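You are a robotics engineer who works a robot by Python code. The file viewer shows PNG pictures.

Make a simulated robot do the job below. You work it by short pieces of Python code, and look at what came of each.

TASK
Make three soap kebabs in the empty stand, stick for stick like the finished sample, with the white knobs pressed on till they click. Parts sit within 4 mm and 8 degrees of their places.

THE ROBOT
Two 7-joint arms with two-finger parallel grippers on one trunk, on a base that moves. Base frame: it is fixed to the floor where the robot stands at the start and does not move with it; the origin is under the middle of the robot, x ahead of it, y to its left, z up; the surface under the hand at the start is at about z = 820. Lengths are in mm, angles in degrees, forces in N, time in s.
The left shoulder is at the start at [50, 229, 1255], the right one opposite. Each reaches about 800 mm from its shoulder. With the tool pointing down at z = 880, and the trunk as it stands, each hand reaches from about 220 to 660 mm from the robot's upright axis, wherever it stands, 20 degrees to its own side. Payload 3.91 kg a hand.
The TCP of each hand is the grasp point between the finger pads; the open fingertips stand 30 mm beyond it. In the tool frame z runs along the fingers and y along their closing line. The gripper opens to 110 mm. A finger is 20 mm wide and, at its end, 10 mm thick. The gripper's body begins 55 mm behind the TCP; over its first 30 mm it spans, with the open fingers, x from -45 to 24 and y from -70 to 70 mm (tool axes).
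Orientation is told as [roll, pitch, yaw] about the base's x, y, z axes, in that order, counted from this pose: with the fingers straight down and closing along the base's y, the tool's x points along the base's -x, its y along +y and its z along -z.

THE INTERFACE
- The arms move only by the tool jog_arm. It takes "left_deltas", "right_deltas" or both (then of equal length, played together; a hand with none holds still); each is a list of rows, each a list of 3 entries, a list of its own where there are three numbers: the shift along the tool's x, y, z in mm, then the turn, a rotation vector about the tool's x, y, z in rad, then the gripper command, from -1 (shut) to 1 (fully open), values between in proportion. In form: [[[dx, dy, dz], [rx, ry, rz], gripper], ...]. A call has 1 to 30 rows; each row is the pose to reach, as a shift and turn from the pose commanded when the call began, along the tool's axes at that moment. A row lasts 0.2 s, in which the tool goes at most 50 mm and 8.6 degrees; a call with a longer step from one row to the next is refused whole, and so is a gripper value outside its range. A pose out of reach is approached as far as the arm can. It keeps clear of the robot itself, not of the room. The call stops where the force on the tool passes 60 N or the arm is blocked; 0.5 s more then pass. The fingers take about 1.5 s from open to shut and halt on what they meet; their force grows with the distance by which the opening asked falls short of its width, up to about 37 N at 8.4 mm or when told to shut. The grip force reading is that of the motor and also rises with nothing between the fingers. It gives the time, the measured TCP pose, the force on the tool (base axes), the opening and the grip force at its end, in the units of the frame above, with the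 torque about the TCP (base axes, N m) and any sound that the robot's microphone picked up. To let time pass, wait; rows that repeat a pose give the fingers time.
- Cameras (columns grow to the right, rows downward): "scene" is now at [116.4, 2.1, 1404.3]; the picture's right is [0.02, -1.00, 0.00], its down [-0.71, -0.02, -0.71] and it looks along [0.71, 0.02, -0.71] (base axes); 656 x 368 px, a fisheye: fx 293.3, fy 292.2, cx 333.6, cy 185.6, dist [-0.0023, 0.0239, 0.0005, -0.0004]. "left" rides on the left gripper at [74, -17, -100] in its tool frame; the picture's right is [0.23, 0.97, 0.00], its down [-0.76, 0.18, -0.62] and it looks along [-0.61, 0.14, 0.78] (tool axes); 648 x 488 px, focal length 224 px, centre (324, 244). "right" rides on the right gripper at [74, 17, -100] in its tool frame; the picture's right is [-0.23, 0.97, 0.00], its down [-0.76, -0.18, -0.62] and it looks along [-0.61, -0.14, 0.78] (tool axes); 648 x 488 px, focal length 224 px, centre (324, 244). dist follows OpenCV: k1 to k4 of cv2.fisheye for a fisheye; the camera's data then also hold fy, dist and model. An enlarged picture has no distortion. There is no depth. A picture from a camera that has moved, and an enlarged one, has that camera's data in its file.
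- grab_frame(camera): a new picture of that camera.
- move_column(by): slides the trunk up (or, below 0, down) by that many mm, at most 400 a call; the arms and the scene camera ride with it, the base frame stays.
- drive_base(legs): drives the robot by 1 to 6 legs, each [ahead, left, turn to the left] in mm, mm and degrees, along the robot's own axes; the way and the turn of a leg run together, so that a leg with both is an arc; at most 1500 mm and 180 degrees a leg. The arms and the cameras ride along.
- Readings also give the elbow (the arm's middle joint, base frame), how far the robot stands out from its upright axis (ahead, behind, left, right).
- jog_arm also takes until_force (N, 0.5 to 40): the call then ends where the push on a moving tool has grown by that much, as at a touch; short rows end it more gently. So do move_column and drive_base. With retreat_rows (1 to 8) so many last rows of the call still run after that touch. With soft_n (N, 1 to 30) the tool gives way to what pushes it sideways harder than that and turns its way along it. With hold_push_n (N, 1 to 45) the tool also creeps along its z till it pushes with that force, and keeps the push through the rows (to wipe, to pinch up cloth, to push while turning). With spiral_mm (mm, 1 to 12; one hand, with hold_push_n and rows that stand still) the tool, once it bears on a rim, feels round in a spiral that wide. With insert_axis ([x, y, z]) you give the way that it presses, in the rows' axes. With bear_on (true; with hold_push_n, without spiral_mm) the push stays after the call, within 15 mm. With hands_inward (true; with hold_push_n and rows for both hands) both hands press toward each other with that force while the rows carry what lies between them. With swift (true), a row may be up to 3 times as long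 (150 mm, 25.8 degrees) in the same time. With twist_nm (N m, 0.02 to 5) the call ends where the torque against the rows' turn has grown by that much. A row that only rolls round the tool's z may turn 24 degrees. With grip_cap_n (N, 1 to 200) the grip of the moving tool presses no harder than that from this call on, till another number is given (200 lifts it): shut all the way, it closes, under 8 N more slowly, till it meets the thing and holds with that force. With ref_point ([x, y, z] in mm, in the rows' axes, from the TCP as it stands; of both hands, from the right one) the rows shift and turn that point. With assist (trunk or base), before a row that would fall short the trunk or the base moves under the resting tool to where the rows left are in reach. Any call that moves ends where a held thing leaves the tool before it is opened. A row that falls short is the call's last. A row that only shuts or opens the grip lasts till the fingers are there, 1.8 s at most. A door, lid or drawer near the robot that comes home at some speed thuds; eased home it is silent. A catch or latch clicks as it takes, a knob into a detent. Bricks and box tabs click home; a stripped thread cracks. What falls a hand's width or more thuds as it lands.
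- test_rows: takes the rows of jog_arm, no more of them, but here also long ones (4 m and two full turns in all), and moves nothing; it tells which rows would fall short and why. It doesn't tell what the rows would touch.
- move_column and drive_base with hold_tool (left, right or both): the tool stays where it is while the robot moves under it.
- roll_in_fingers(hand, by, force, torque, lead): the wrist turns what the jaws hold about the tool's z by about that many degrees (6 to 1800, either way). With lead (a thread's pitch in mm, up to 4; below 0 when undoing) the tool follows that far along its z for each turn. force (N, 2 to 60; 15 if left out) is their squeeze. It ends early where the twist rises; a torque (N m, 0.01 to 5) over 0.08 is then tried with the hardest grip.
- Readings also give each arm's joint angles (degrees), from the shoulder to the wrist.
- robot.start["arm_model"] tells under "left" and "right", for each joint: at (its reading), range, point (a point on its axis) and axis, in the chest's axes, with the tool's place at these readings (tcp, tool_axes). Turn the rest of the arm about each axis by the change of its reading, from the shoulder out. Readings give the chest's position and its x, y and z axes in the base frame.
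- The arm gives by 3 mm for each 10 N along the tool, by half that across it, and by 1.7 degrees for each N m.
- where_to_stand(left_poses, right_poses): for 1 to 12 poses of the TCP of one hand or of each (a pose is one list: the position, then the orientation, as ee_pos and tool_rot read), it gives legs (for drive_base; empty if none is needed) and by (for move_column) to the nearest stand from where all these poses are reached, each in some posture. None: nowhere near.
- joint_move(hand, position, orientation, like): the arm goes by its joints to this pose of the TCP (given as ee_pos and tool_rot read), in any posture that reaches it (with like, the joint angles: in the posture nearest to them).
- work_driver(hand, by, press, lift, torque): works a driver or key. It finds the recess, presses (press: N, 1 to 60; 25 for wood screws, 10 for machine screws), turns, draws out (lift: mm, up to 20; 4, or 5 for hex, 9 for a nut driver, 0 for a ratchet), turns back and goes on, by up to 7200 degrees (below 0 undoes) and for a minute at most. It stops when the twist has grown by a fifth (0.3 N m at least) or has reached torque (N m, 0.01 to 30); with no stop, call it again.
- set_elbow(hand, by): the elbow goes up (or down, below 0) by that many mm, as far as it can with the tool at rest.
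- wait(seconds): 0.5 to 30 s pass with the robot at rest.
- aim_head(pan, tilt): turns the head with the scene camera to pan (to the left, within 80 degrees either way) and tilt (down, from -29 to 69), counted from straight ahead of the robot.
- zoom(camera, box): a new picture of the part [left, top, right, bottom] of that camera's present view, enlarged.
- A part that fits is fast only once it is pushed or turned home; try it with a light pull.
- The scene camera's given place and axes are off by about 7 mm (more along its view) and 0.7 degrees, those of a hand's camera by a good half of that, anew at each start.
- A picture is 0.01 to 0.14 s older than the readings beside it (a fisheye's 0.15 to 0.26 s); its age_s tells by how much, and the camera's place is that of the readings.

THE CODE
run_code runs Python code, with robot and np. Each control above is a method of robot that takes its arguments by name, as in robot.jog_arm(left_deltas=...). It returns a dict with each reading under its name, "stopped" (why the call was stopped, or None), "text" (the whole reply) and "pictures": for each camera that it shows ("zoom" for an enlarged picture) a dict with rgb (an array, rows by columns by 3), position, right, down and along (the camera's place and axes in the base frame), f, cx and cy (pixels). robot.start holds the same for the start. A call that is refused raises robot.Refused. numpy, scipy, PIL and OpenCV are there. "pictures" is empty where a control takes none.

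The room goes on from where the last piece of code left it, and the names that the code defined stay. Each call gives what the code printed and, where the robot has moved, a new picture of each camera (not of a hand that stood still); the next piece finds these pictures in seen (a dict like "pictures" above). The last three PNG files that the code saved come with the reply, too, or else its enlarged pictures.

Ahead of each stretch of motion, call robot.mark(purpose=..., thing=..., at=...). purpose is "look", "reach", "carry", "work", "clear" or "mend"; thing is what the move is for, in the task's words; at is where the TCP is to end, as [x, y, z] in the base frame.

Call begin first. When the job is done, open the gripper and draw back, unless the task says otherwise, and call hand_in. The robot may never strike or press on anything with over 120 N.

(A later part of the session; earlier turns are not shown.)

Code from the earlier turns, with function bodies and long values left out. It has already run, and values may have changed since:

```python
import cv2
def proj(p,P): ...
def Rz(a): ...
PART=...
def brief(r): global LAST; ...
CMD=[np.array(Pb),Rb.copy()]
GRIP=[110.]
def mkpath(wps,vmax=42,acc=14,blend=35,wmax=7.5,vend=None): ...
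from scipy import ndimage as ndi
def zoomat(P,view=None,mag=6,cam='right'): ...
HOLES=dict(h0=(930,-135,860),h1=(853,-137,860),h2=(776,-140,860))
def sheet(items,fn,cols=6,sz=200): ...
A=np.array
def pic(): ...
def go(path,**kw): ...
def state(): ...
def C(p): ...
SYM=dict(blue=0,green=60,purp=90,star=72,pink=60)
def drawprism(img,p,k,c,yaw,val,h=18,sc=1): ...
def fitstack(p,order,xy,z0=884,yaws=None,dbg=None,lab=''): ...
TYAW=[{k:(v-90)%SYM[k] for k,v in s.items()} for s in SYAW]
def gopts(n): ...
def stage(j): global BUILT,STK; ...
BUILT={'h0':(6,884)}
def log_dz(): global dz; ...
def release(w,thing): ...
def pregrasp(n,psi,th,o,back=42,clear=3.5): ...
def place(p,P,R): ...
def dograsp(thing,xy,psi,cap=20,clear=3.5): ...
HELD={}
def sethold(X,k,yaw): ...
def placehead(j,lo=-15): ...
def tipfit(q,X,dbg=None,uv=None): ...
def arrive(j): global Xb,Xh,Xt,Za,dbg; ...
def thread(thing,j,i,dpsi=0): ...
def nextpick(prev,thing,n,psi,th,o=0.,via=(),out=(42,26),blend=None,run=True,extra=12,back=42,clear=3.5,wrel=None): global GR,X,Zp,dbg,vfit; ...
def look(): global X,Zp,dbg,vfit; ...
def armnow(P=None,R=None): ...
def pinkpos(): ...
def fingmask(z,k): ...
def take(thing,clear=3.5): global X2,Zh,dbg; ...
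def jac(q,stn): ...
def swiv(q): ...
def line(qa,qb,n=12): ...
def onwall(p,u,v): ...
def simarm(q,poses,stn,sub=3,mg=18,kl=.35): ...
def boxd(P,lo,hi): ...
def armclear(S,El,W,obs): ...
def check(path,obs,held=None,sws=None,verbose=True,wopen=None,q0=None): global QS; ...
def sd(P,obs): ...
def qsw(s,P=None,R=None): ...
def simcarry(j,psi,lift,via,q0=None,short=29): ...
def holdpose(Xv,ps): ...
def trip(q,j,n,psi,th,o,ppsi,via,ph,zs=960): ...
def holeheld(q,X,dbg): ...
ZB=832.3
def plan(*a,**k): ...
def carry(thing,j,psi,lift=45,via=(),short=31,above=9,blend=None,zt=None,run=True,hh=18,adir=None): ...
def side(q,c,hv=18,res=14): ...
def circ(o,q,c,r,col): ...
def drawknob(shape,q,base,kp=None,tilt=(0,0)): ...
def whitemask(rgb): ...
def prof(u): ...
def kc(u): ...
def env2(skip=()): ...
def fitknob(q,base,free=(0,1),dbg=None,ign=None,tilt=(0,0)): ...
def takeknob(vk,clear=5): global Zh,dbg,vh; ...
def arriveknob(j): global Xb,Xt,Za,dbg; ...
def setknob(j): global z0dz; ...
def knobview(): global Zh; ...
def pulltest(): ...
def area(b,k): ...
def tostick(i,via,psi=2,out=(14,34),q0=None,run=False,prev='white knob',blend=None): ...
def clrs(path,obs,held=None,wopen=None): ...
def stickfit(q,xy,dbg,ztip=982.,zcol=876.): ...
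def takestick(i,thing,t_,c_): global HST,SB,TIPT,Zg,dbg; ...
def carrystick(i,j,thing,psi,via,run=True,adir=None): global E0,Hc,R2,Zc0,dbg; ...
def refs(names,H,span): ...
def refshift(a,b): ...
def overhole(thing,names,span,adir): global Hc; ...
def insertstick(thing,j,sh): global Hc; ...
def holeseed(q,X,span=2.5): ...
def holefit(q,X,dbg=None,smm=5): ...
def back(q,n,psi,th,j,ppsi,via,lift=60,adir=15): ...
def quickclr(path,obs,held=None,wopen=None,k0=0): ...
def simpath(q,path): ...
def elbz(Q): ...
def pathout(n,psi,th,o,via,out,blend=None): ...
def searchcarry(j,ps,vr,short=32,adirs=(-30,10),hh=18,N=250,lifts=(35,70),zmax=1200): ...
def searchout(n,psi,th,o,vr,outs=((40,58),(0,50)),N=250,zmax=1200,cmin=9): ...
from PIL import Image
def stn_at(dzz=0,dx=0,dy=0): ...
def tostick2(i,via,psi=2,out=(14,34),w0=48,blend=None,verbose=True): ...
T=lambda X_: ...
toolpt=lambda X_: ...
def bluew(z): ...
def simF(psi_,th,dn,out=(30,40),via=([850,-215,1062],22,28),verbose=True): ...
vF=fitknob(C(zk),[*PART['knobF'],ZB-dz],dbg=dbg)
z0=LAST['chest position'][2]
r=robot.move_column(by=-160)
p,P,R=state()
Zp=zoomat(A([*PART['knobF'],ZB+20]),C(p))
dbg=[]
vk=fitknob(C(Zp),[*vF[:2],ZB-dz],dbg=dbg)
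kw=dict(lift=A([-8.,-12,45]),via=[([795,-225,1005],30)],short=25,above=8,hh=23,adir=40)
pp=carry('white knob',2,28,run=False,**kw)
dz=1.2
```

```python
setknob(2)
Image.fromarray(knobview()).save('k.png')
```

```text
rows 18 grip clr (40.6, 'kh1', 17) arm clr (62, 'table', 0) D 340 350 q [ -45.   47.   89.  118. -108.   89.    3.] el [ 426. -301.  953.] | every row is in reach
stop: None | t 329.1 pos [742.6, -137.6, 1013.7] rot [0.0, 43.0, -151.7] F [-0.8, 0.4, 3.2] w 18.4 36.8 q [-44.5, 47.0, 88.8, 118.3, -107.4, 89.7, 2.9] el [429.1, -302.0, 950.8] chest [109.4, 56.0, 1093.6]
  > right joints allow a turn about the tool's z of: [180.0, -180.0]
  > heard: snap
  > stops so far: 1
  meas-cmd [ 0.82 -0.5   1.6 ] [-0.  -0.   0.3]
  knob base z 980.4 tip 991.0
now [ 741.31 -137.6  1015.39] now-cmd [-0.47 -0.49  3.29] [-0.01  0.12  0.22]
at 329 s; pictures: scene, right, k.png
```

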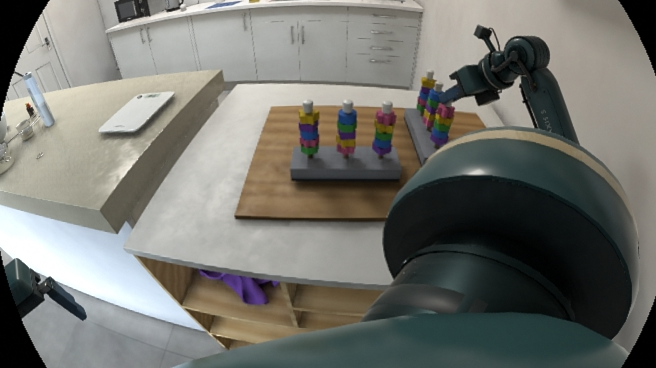

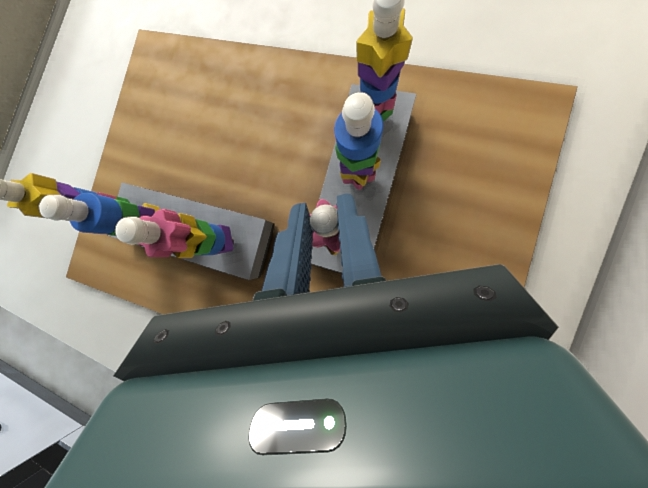

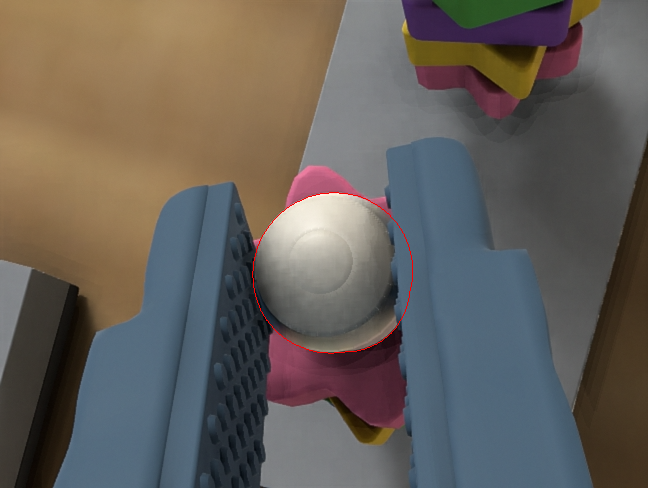

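```python
s0_=robot.zoom(camera='scene',box=[405,70,475,140])['pictures']['zoom']
P0k,b0,b1,s1=pulltest()
s1=robot.zoom(camera='scene',box=[405,70,475,140])['pictures']['zoom']
Image.fromarray(np.hstack([s0_['rgb'],s1['rgb']])).save('s.png')
def pinkw(z):
    im=z['rgb'].astype(int)[220:];m=(im[...,0]>im[...,1]+50)&(im[...,2]>im[...,1]+10);ys,xs=np.nonzero(m);return m.sum(),ys.min(),ys.max(),xs.min(),xs.max()
print(pinkw(b0),pinkw(b1))
```

```text
stop: None | t 330.1 pos [741.7, -137.7, 1016.5] rot [0.2, 42.9, -151.7] F [0.7, 0.4, -0.2] w 18.4 37.5 q [-44.5, 47.5, 89.3, 118.3, -107.2, 90.3, 3.1] el [431.0, -299.7, 958.7] chest [109.7, 56.0, 1093.5]
  > right joints allow a turn about the tool's z of: [180.0, -180.0]
  > stops so far: 1
  meas-cmd [-0.08 -0.6   0.4 ] [-0.18  0.02  0.16]
(np.int64(4539), np.int64(19), np.int64(267), np.int64(240), np.int64(403)) (np.int64(4691), np.int64(18), np.int64(267), np.int64(239), np.int64(403))
at 330 s; pictures: scene, k.png, s.png
```

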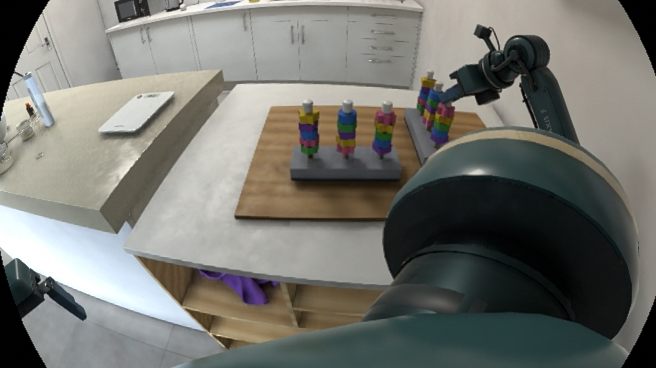

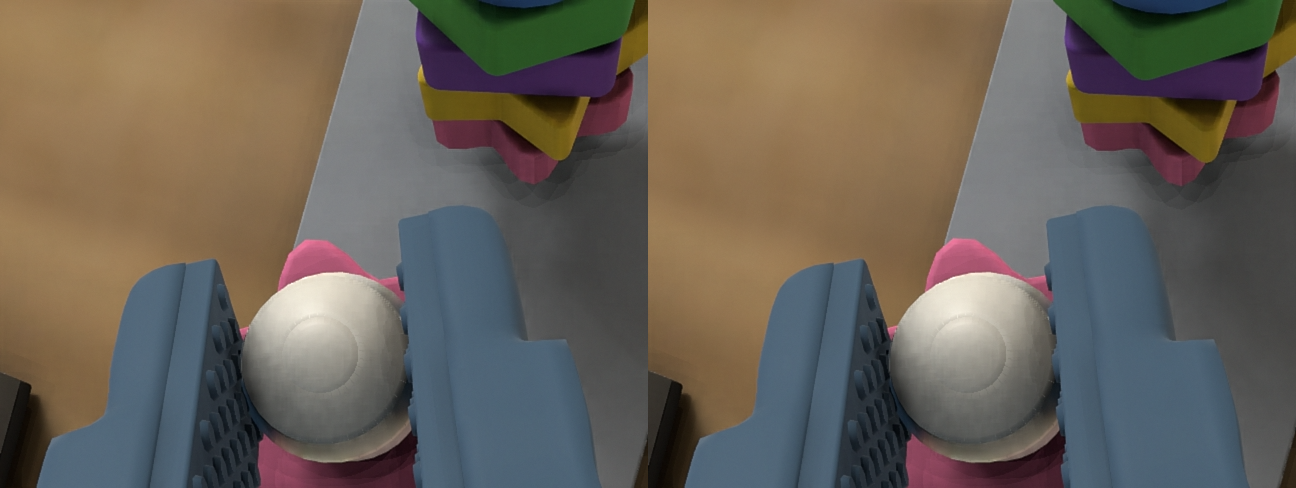

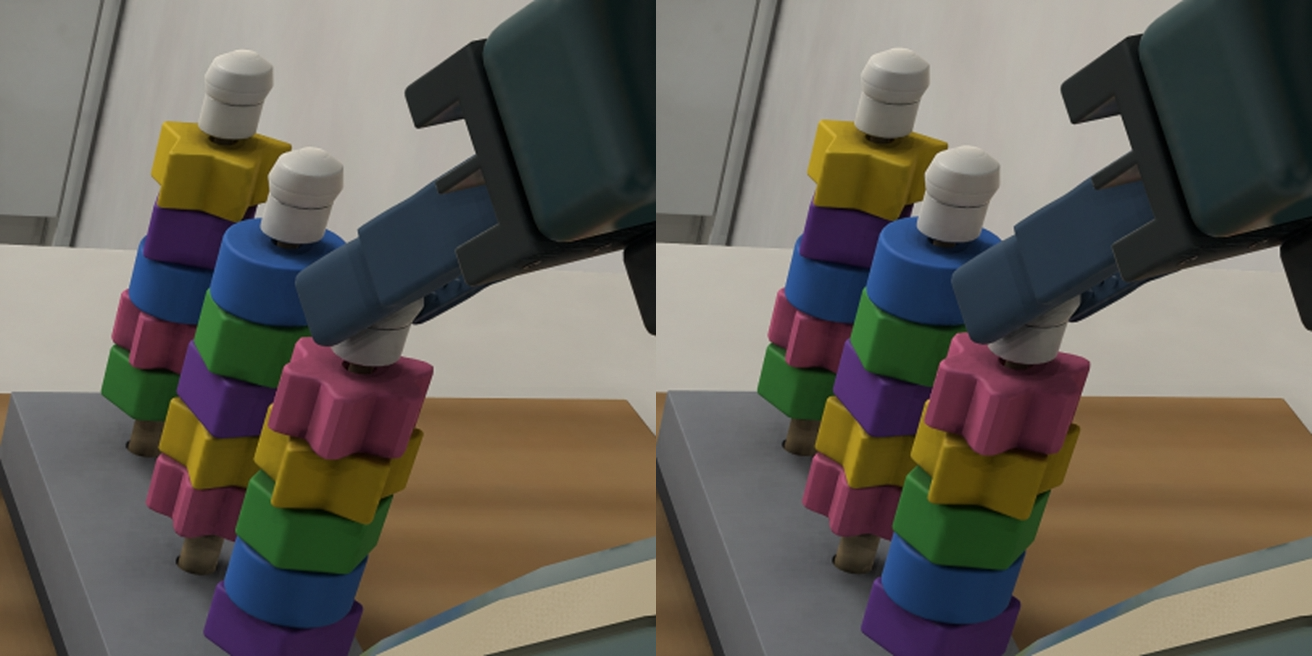

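```python
robot.mark(purpose='work',thing='white knob (light pull)',at=(P0k+[0,0,7]).tolist());go([(P0k+[0,0,z],CMD[1],0) for z in(5.5,7)],until_force=5)
b2=zoomat((324,200),pic());s2=robot.zoom(camera='scene',box=[405,70,475,140])['pictures']['zoom']
Image.fromarray(np.hstack([s0_['rgb'],s2['rgb']])).save('s.png');print(pinkw(b0),pinkw(b2))
```

```text
stop: None | t 330.8 pos [742.0, -137.7, 1019.0] rot [0.2, 42.9, -151.7] F [0.3, -0.3, -1.2] w 18.4 37.0 q [-44.5, 47.8, 89.5, 118.1, -107.1, 90.6, 3.2] el [431.0, -302.6, 958.2] chest [109.7, 56.0, 1093.6]
  > right joints allow a turn about the tool's z of: [180.0, -180.0]
  > stops so far: 1
  meas-cmd [ 0.22 -0.6  -0.1 ] [-0.18  0.02  0.16]
(np.int64(4539), np.int64(19), np.int64(267), np.int64(240), np.int64(403)) (np.int64(4515), np.int64(18), np.int64(267), np.int64(240), np.int64(403))
at 331 s; pictures: scene, s.png
```

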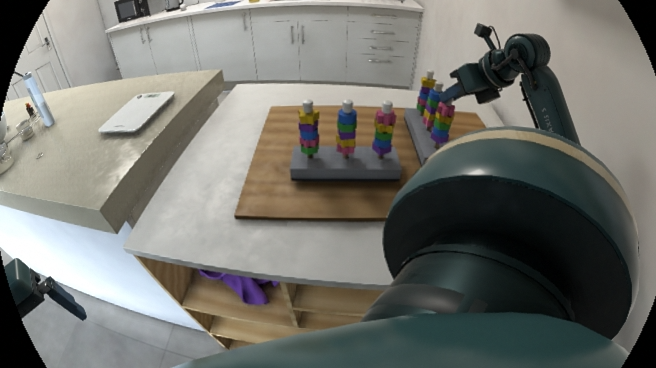

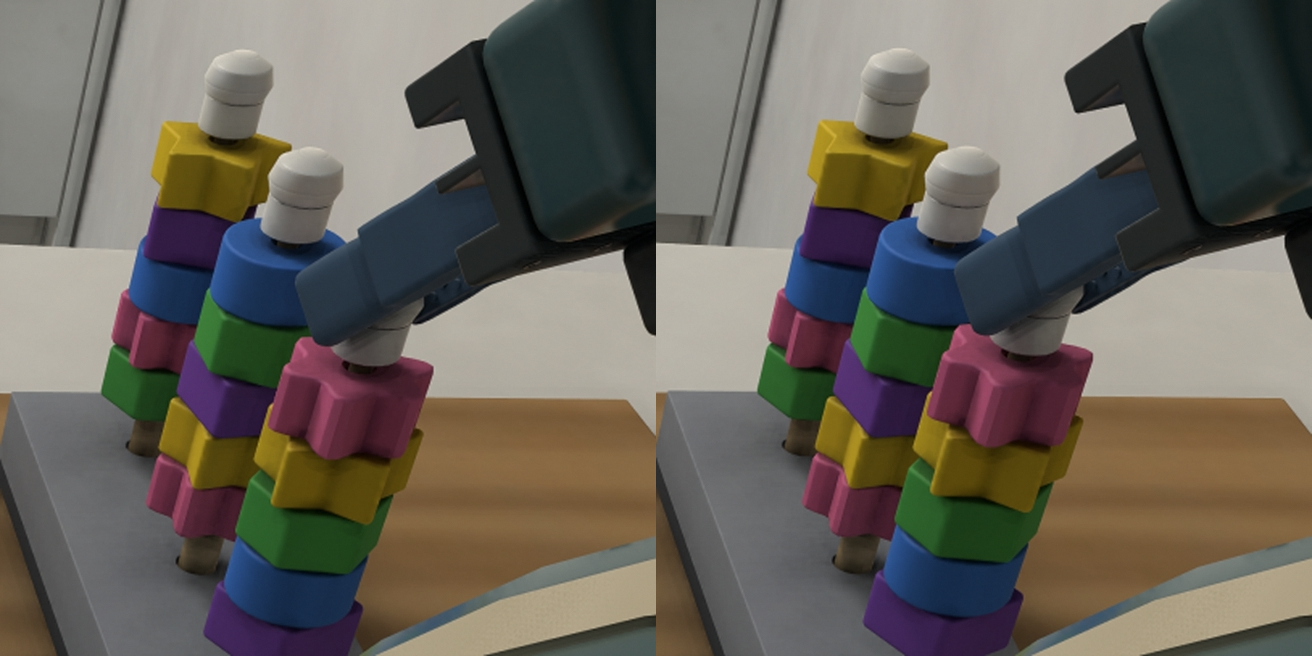

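```python
robot.mark(purpose='work',thing='white knob (set back)',at=(P0k+[0,0,1]).tolist())
r=go([(P0k+[0,0,z],CMD[1],0) for z in(4.8,2.6,1.0)],until_force=4);BUILT['h2']=(22,1004)
P0,Rc=CMD;sv=GRIP[0];GRIP[0]=38
pend=mkpath([(P0-Rz(28)@[22,0,0]+[0,0,32],Rc,44),(P0-Rz(15)@[70,0,0]+[0,0,95],Rc,110)],blend=[25]);b,a,t=check(pend,env2());GRIP[0]=sv
print(clrs(pend,env2()),[round(w) for _,_,w in pend]);print(QS.round());print(elbz(QS).round())
s3=robot.zoom(camera='scene',box=[405,70,475,140])['pictures']['zoom'];Image.fromarray(np.hstack([s0_['rgb'],s3['rgb']])).save('s.png')
```

```text
stop: None | t 331.8 pos [743.1, -138.2, 1013.9] rot [0.0, 42.9, -151.7] F [-0.5, 0.6, 1.6] w 18.4 37.0 q [-44.4, 47.0, 88.8, 118.3, -107.4, 89.8, 2.8] el [430.6, -301.8, 952.6] chest [109.5, 56.0, 1093.6]
  > right joints allow a turn about the tool's z of: [180.0, -170.0]
  > stops so far: 1
  meas-cmd [ 1.32 -1.1   0.8 ] [-0.05  0.09  0.3 ]
rows 6 grip clr (8.4, 'knh2', 0) arm clr (63, 'wall', 5) D 331 346 q [-53.  52. 114. 122. -93. 105.  10.] el [ 433. -316.  993.] | every row is in reach
[8, 16, 46, 76, 94, 101] [39, 43, 64, 89, 104, 110]
[[ -45.   47.   91.  119. -107.   91.    3.]
 [ -45.   48.   95.  119. -105.   95.    4.]
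 [ -45.   49.  101.  121. -102.  100.    5.]
 [ -49.   51.  107.  122.  -97.  103.    8.]
 [ -52.   52.  112.  122.  -95.  105.    9.]
 [ -53.   52.  114.  122.  -93.  105.   10.]]
[[ 428. -301.  954.]
 [ 430. -302.  958.]
 [ 435. -304.  965.]
 [ 435. -309.  979.]
 [ 434. -314.  989.]
 [ 433. -316.  993.]]
at 332 s; pictures: scene, right, s.png
```

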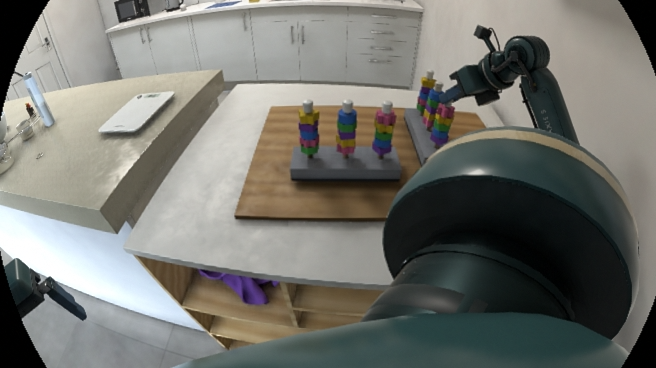

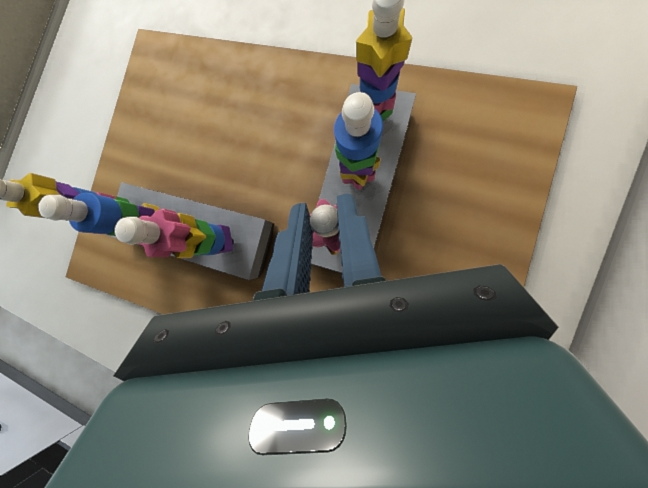

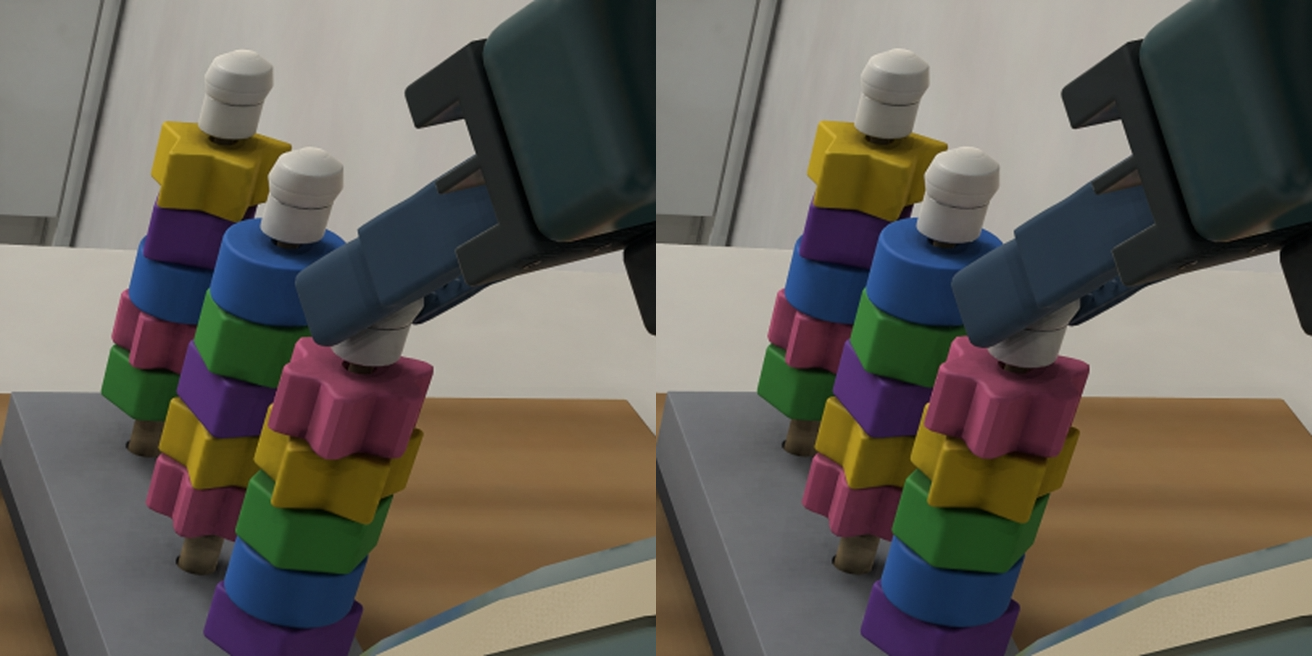

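```python
release(38,'white knob');P0,Rc=CMD
pend=mkpath([(P0-Rz(28)@[22,0,0]+[0,0,32],Rc,44),(P0-Rz(10)@[58,0,0]+[0,0,85],Rc,110)],blend=[25]);b,a,t=check(pend,env2());assert b[0]>5 and a[0]>40 and 'every row is in reach' in t
robot.mark(purpose='clear',thing='soap kebabs',at=pend[-1][0].tolist());go(pend);log_dz()
sa=robot.zoom(camera='scene',box=[288,85,403,190])['pictures']['zoom'];sb=robot.zoom(camera='scene',box=[390,62,490,160])['pictures']['zoom']
h=min(sa['rgb'].shape[0],sb['rgb'].shape[0]);Image.fromarray(np.hstack([sa['rgb'][:h],sb['rgb'][:h]])).save('s.png')
p,P,R=state();za=zoomat(A([830,-128,930.]),C(p),2.2);zb_=zoomat(A([700,82,930.]),C(p),2.2);Image.fromarray(np.hstack([zb_['rgb'],za['rgb']])).save('h.png')
```

```text
stop: None | t 332.4 pos [742.8, -139.0, 1012.3] rot [0.0, 42.9, -151.7] F [0.0, -0.3, -0.1] w 37.4 0.0 q [-44.4, 46.9, 88.8, 118.2, -107.4, 89.7, 2.6] el [428.3, -300.5, 951.1] chest [109.6, 56.0, 1093.5]
  > right joints allow a turn about the tool's z of: [180.0, -170.0]
  > stops so far: 1
  meas-cmd [ 1.02 -1.9  -0.8 ] [-0.05  0.09  0.3 ]
rows 5 grip clr (8.5, 'knh2', 0) arm clr (64, 'table', 0) D 331 345 q [-51.  52. 110. 122. -96. 103.  10.] el [ 437. -313.  989.] | every row is in reach
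stop: None | t 333.7 pos [683.5, -147.1, 1098.9] rot [0.0, 43.3, -151.9] F [-0.4, -0.5, -0.4] w 109.8 0.0 q [-44.7, 53.2, 107.3, 122.4, -97.9, 107.6, 9.5] el [452.7, -303.4, 978.5] chest [109.6, 56.0, 1093.5]
  > right joints allow a turn about the tool's z of: [160.0, -180.0]
  > stops so far: 1
  meas-cmd [-1.17  0.07  0.8 ] [ 0.14 -0.26  0.1 ]
now [ 683.36 -146.15 1098.4 ] now-cmd [-1.31  1.02  0.3 ] [-0.03 -0.11  0.1 ]
at 334 s; pictures: scene, right, s.png, h.png
```

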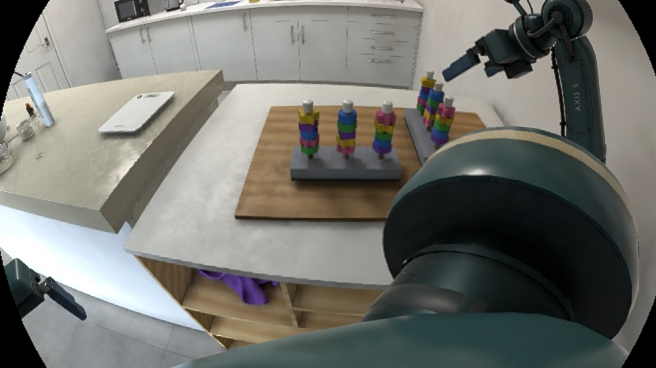

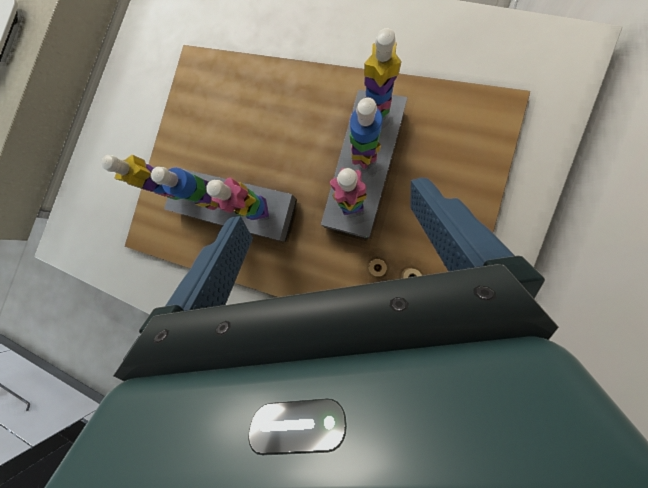

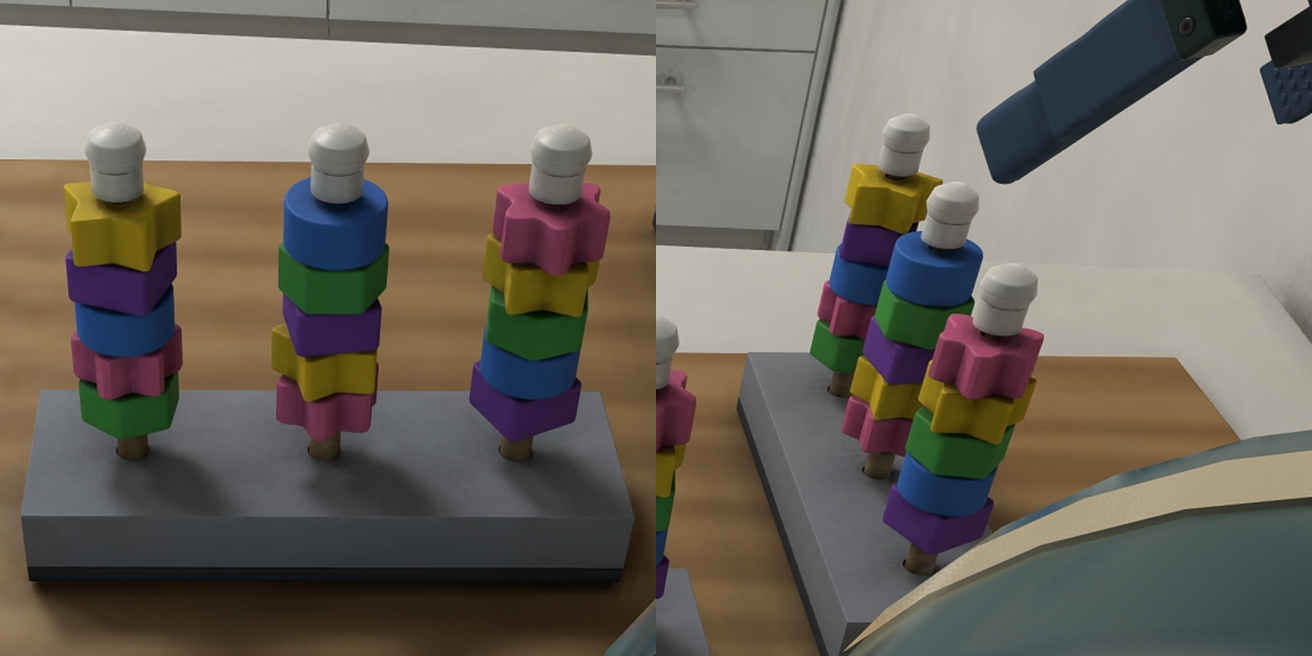

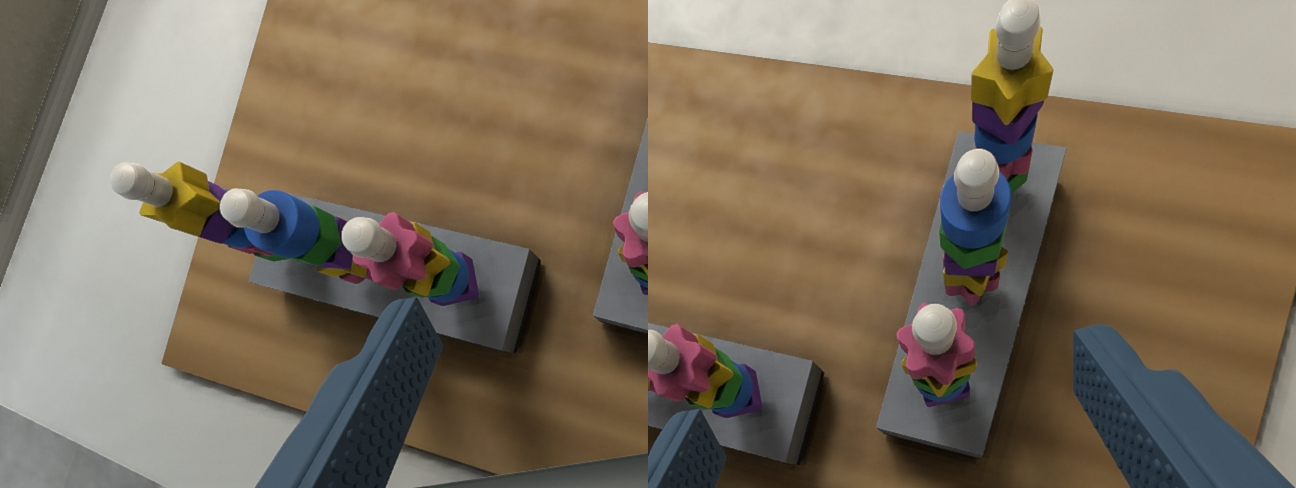

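```python
def whitec(z,X,rad=45):
    uv=proj(z,X);im=z['rgb'].astype(int);return uv
Sx=robot.grab_frame(camera='scene')['pictures']['scene'];p,P,R=state()
tiles=[]
for nm,xy in [('h0',HOLES['h0'][:2]),('h1',HOLES['h1'][:2]),('h2',HOLES['h2'][:2]),('s0',(695.5,157)),('s1',(699.5,82)),('s2',(704,7))]:
    uv=proj(Sx,A([*xy,975.]));z=robot.zoom(camera='scene',box=[int(uv[0]-20),int(uv[1]-22),int(uv[0]+20),int(uv[1]+18)])['pictures']['zoom']
    o=np.ascontiguousarray(z['rgb']).copy();cv2.putText(o,nm,(5,30),0,1,(255,0,0),2);tiles.append(cv2.resize(o,(400,400)))
Image.fromarray(np.vstack([np.hstack(tiles[:3]),np.hstack(tiles[3:])])).save('k.png')
```

```text
now [ 683.36 -146.15 1098.4 ] now-cmd [-1.31  1.02  0.3 ] [-0.03 -0.11  0.1 ]
at 334 s; pictures: k.png
```

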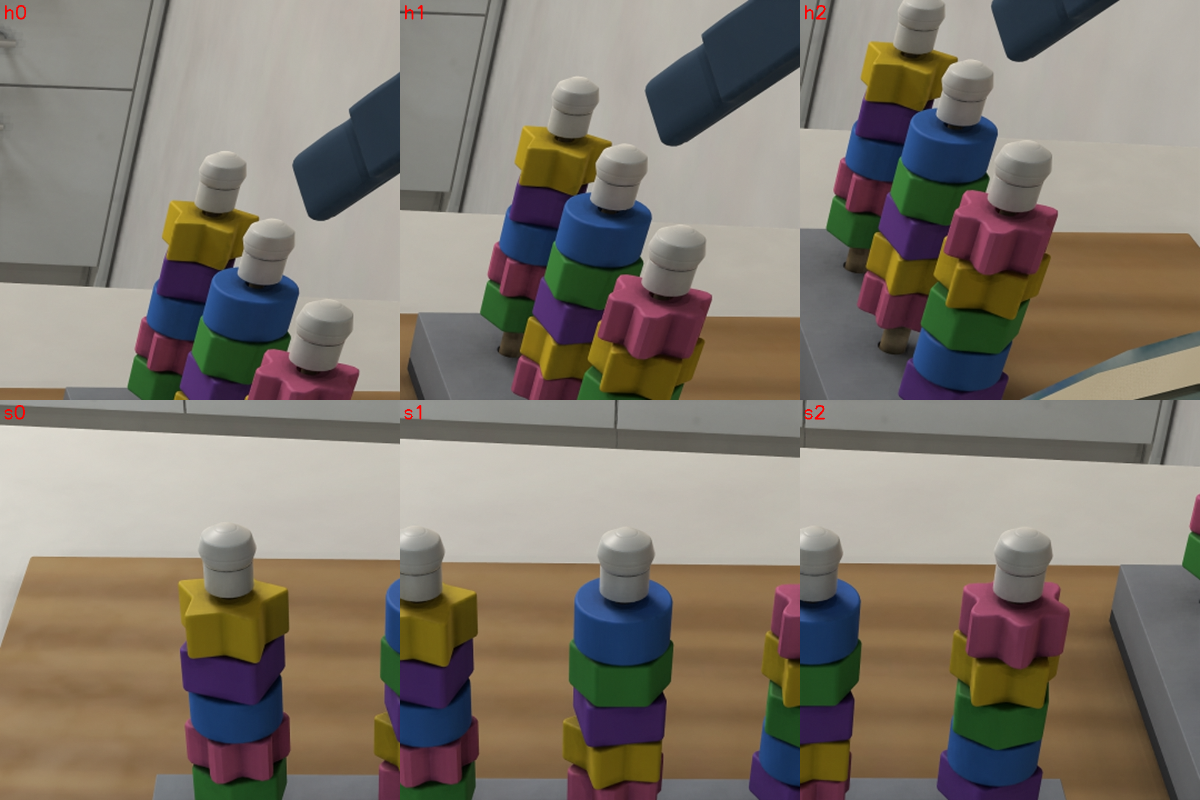

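```python
orders=[['green','pink','blue','purp','star'],['pink','star','purp','green','blue'],['purp','blue','green','star','pink']]
dbg=[];sxy=[(695.5,157),(699.5,82),(704,7)]
for j in range(3):
    res=[]
    for nm,xy in ((f's{j}',sxy[j]),(f'h{j}',HOLES[f'h{j}'][:2])):
        uv=proj(Sx,A([*xy,935.]));z=robot.zoom(camera='scene',box=[int(uv[0]-36),int(uv[1]-36),int(uv[0]+36),int(uv[1]+36)])['pictures']['zoom']
        # keep other kebabs out of the fit by starting from the known place and headings
        y0=[TYAW[j].get(k,0)+(0 if nm[0]=='h' else 90.6) for k in orders[j]]
        v=fitstack(z,orders[j],A(xy,float),z0=887,yaws=A(y0),dbg=dbg,lab=nm);res.append(v);print(nm,v.round(1))
    print('   heading diff to sample (stand turned -90):',[ (k,round((res[1][5+i]-(res[0][5+i]-90.6)+SYM[k]/2)%SYM[k]-SYM[k]/2,1)) for i,k in enumerate(orders[j]) if SYM[k]])
sheet(dbg,'dbg.png',3,400)
```

```text
s0 [709.8 150.8 887.   -1.1  -0.7  57.5  40.   90.6  28.   66.5]
h0 [ 915.2 -132.1  887.    -4.1    0.1   37.    16.     0.    26.5   48.5]
   heading diff to sample (stand turned -90): [('green', np.float64(10.1)), ('pink', np.float64(6.6)), ('purp', np.float64(-0.9)), ('star', np.float64(0.6))]
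s1 [712.1  75.9 887.   -1.1  -0.6  52.   15.   56.5  35.   90.6]
h1 [ 837.5 -133.8  887.    -2.8   -0.4   24.5    5.5   54.    52.5    0. ]
   heading diff to sample (stand turned -90): [('pink', np.float64(3.1)), ('star', np.float64(9.1)), ('purp', np.float64(-1.9)), ('green', np.float64(-11.9))]
s2 [714.7   1.2 887.   -1.1  -0.6  73.5  90.6  52.5  -0.5   4. ]
h2 [ 762.6 -136.9  887.    -3.7    0.7   75.     0.    27.    54.5   34. ]
   heading diff to sample (stand turned -90): [('purp', np.float64(2.1)), ('green', np.float64(5.1)), ('star', np.float64(1.6)), ('pink', np.float64(0.6))]
at 334 s; pictures: dbg.png
```

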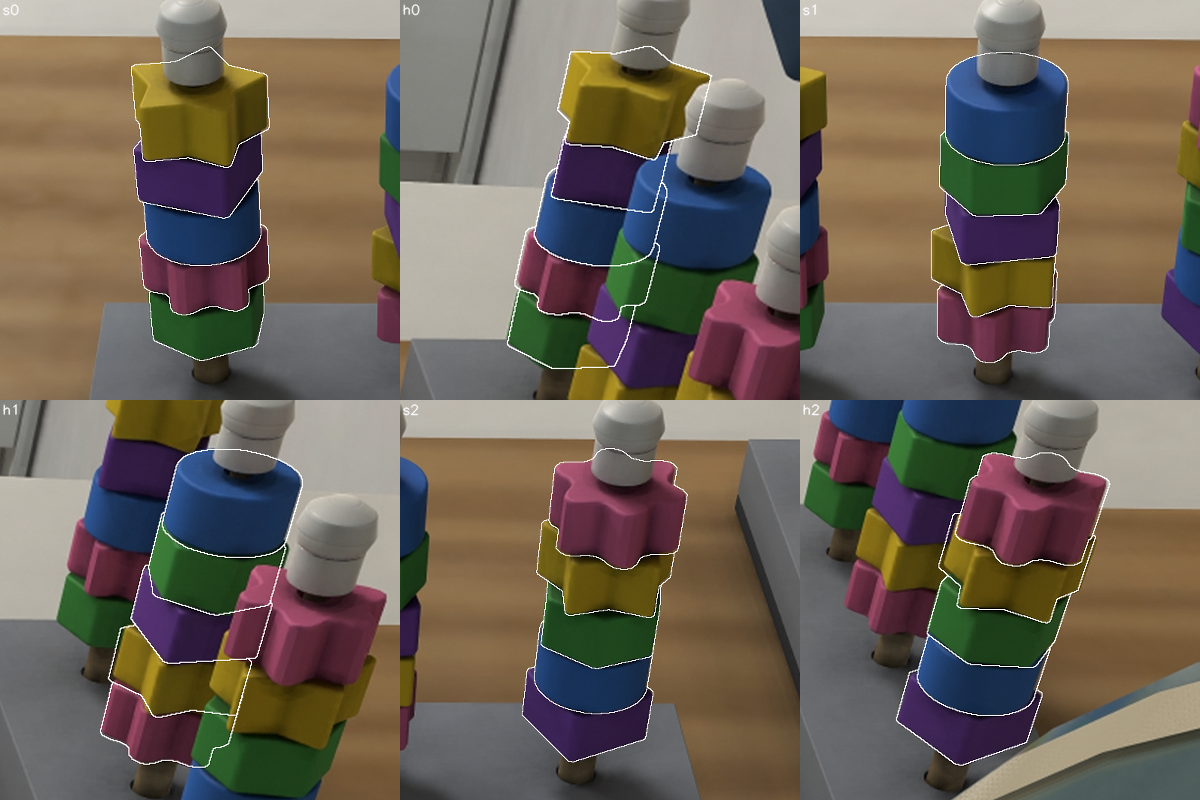

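```python
dbg=[];p,P,R=state()
for j in (0,1,2):
    xy=HOLES[f'h{j}'][:2];z=zoomat(A([*xy,940.]),C(p),4.5);y0=[TYAW[j].get(k,0) for k in orders[j]]
    v=fitstack(C(z),orders[j],A(xy,float),z0=886.5,yaws=A(y0,float),dbg=dbg,lab=f'h{j}');print(j,v.round(1),'target',y0)
    # outline at the intended headings, for the eye
    q=C(z);im=np.zeros(q['rgb'].shape[:2],np.uint8)
    for i,k in enumerate(orders[j]): drawprism(im,q,k,A([v[0]+v[3]*i/4,v[1]+v[4]*i/4,v[2]+18*(i+1)-.4]),y0[i],i+1,17.2)
    o=np.ascontiguousarray(q['rgb']).copy();o[(ndi.maximum_filter(im,2)!=ndi.minimum_filter(im,2))]=255;dbg[-1]=(o[:,80:568],f'h{j} intended')
sheet(dbg,'dbg.png',3,440)
```

```text
now [ 683.36 -146.15 1098.4 ] now-cmd [-1.31  1.02  0.3 ] [-0.03 -0.11  0.1 ]
0 [ 907.1 -125.5  886.5   -4.     0.5   14.5    9.     0.    27.    48. ] target [26.5, 11, 0, 27, 49]
1 [ 829.2 -128.4  886.5   -0.1   -0.1   21.    70.5   56.     4.     0. ] target [21.5, 69.5, 57.5, 3, 0]
2 [ 756.  -132.   886.5   -1.9    0.    78.     0.    22.5   54.5   34.5] target [74.5, 0, 24, 53.5, 35.5]
at 334 s; pictures: dbg.png
```

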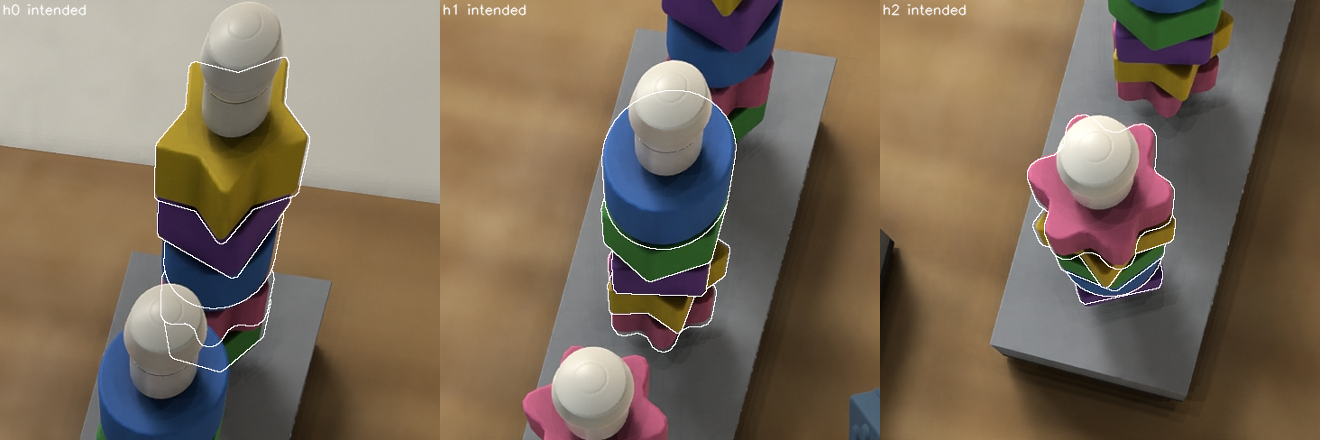

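Request:
hand_in()

```text
Handed in.
```

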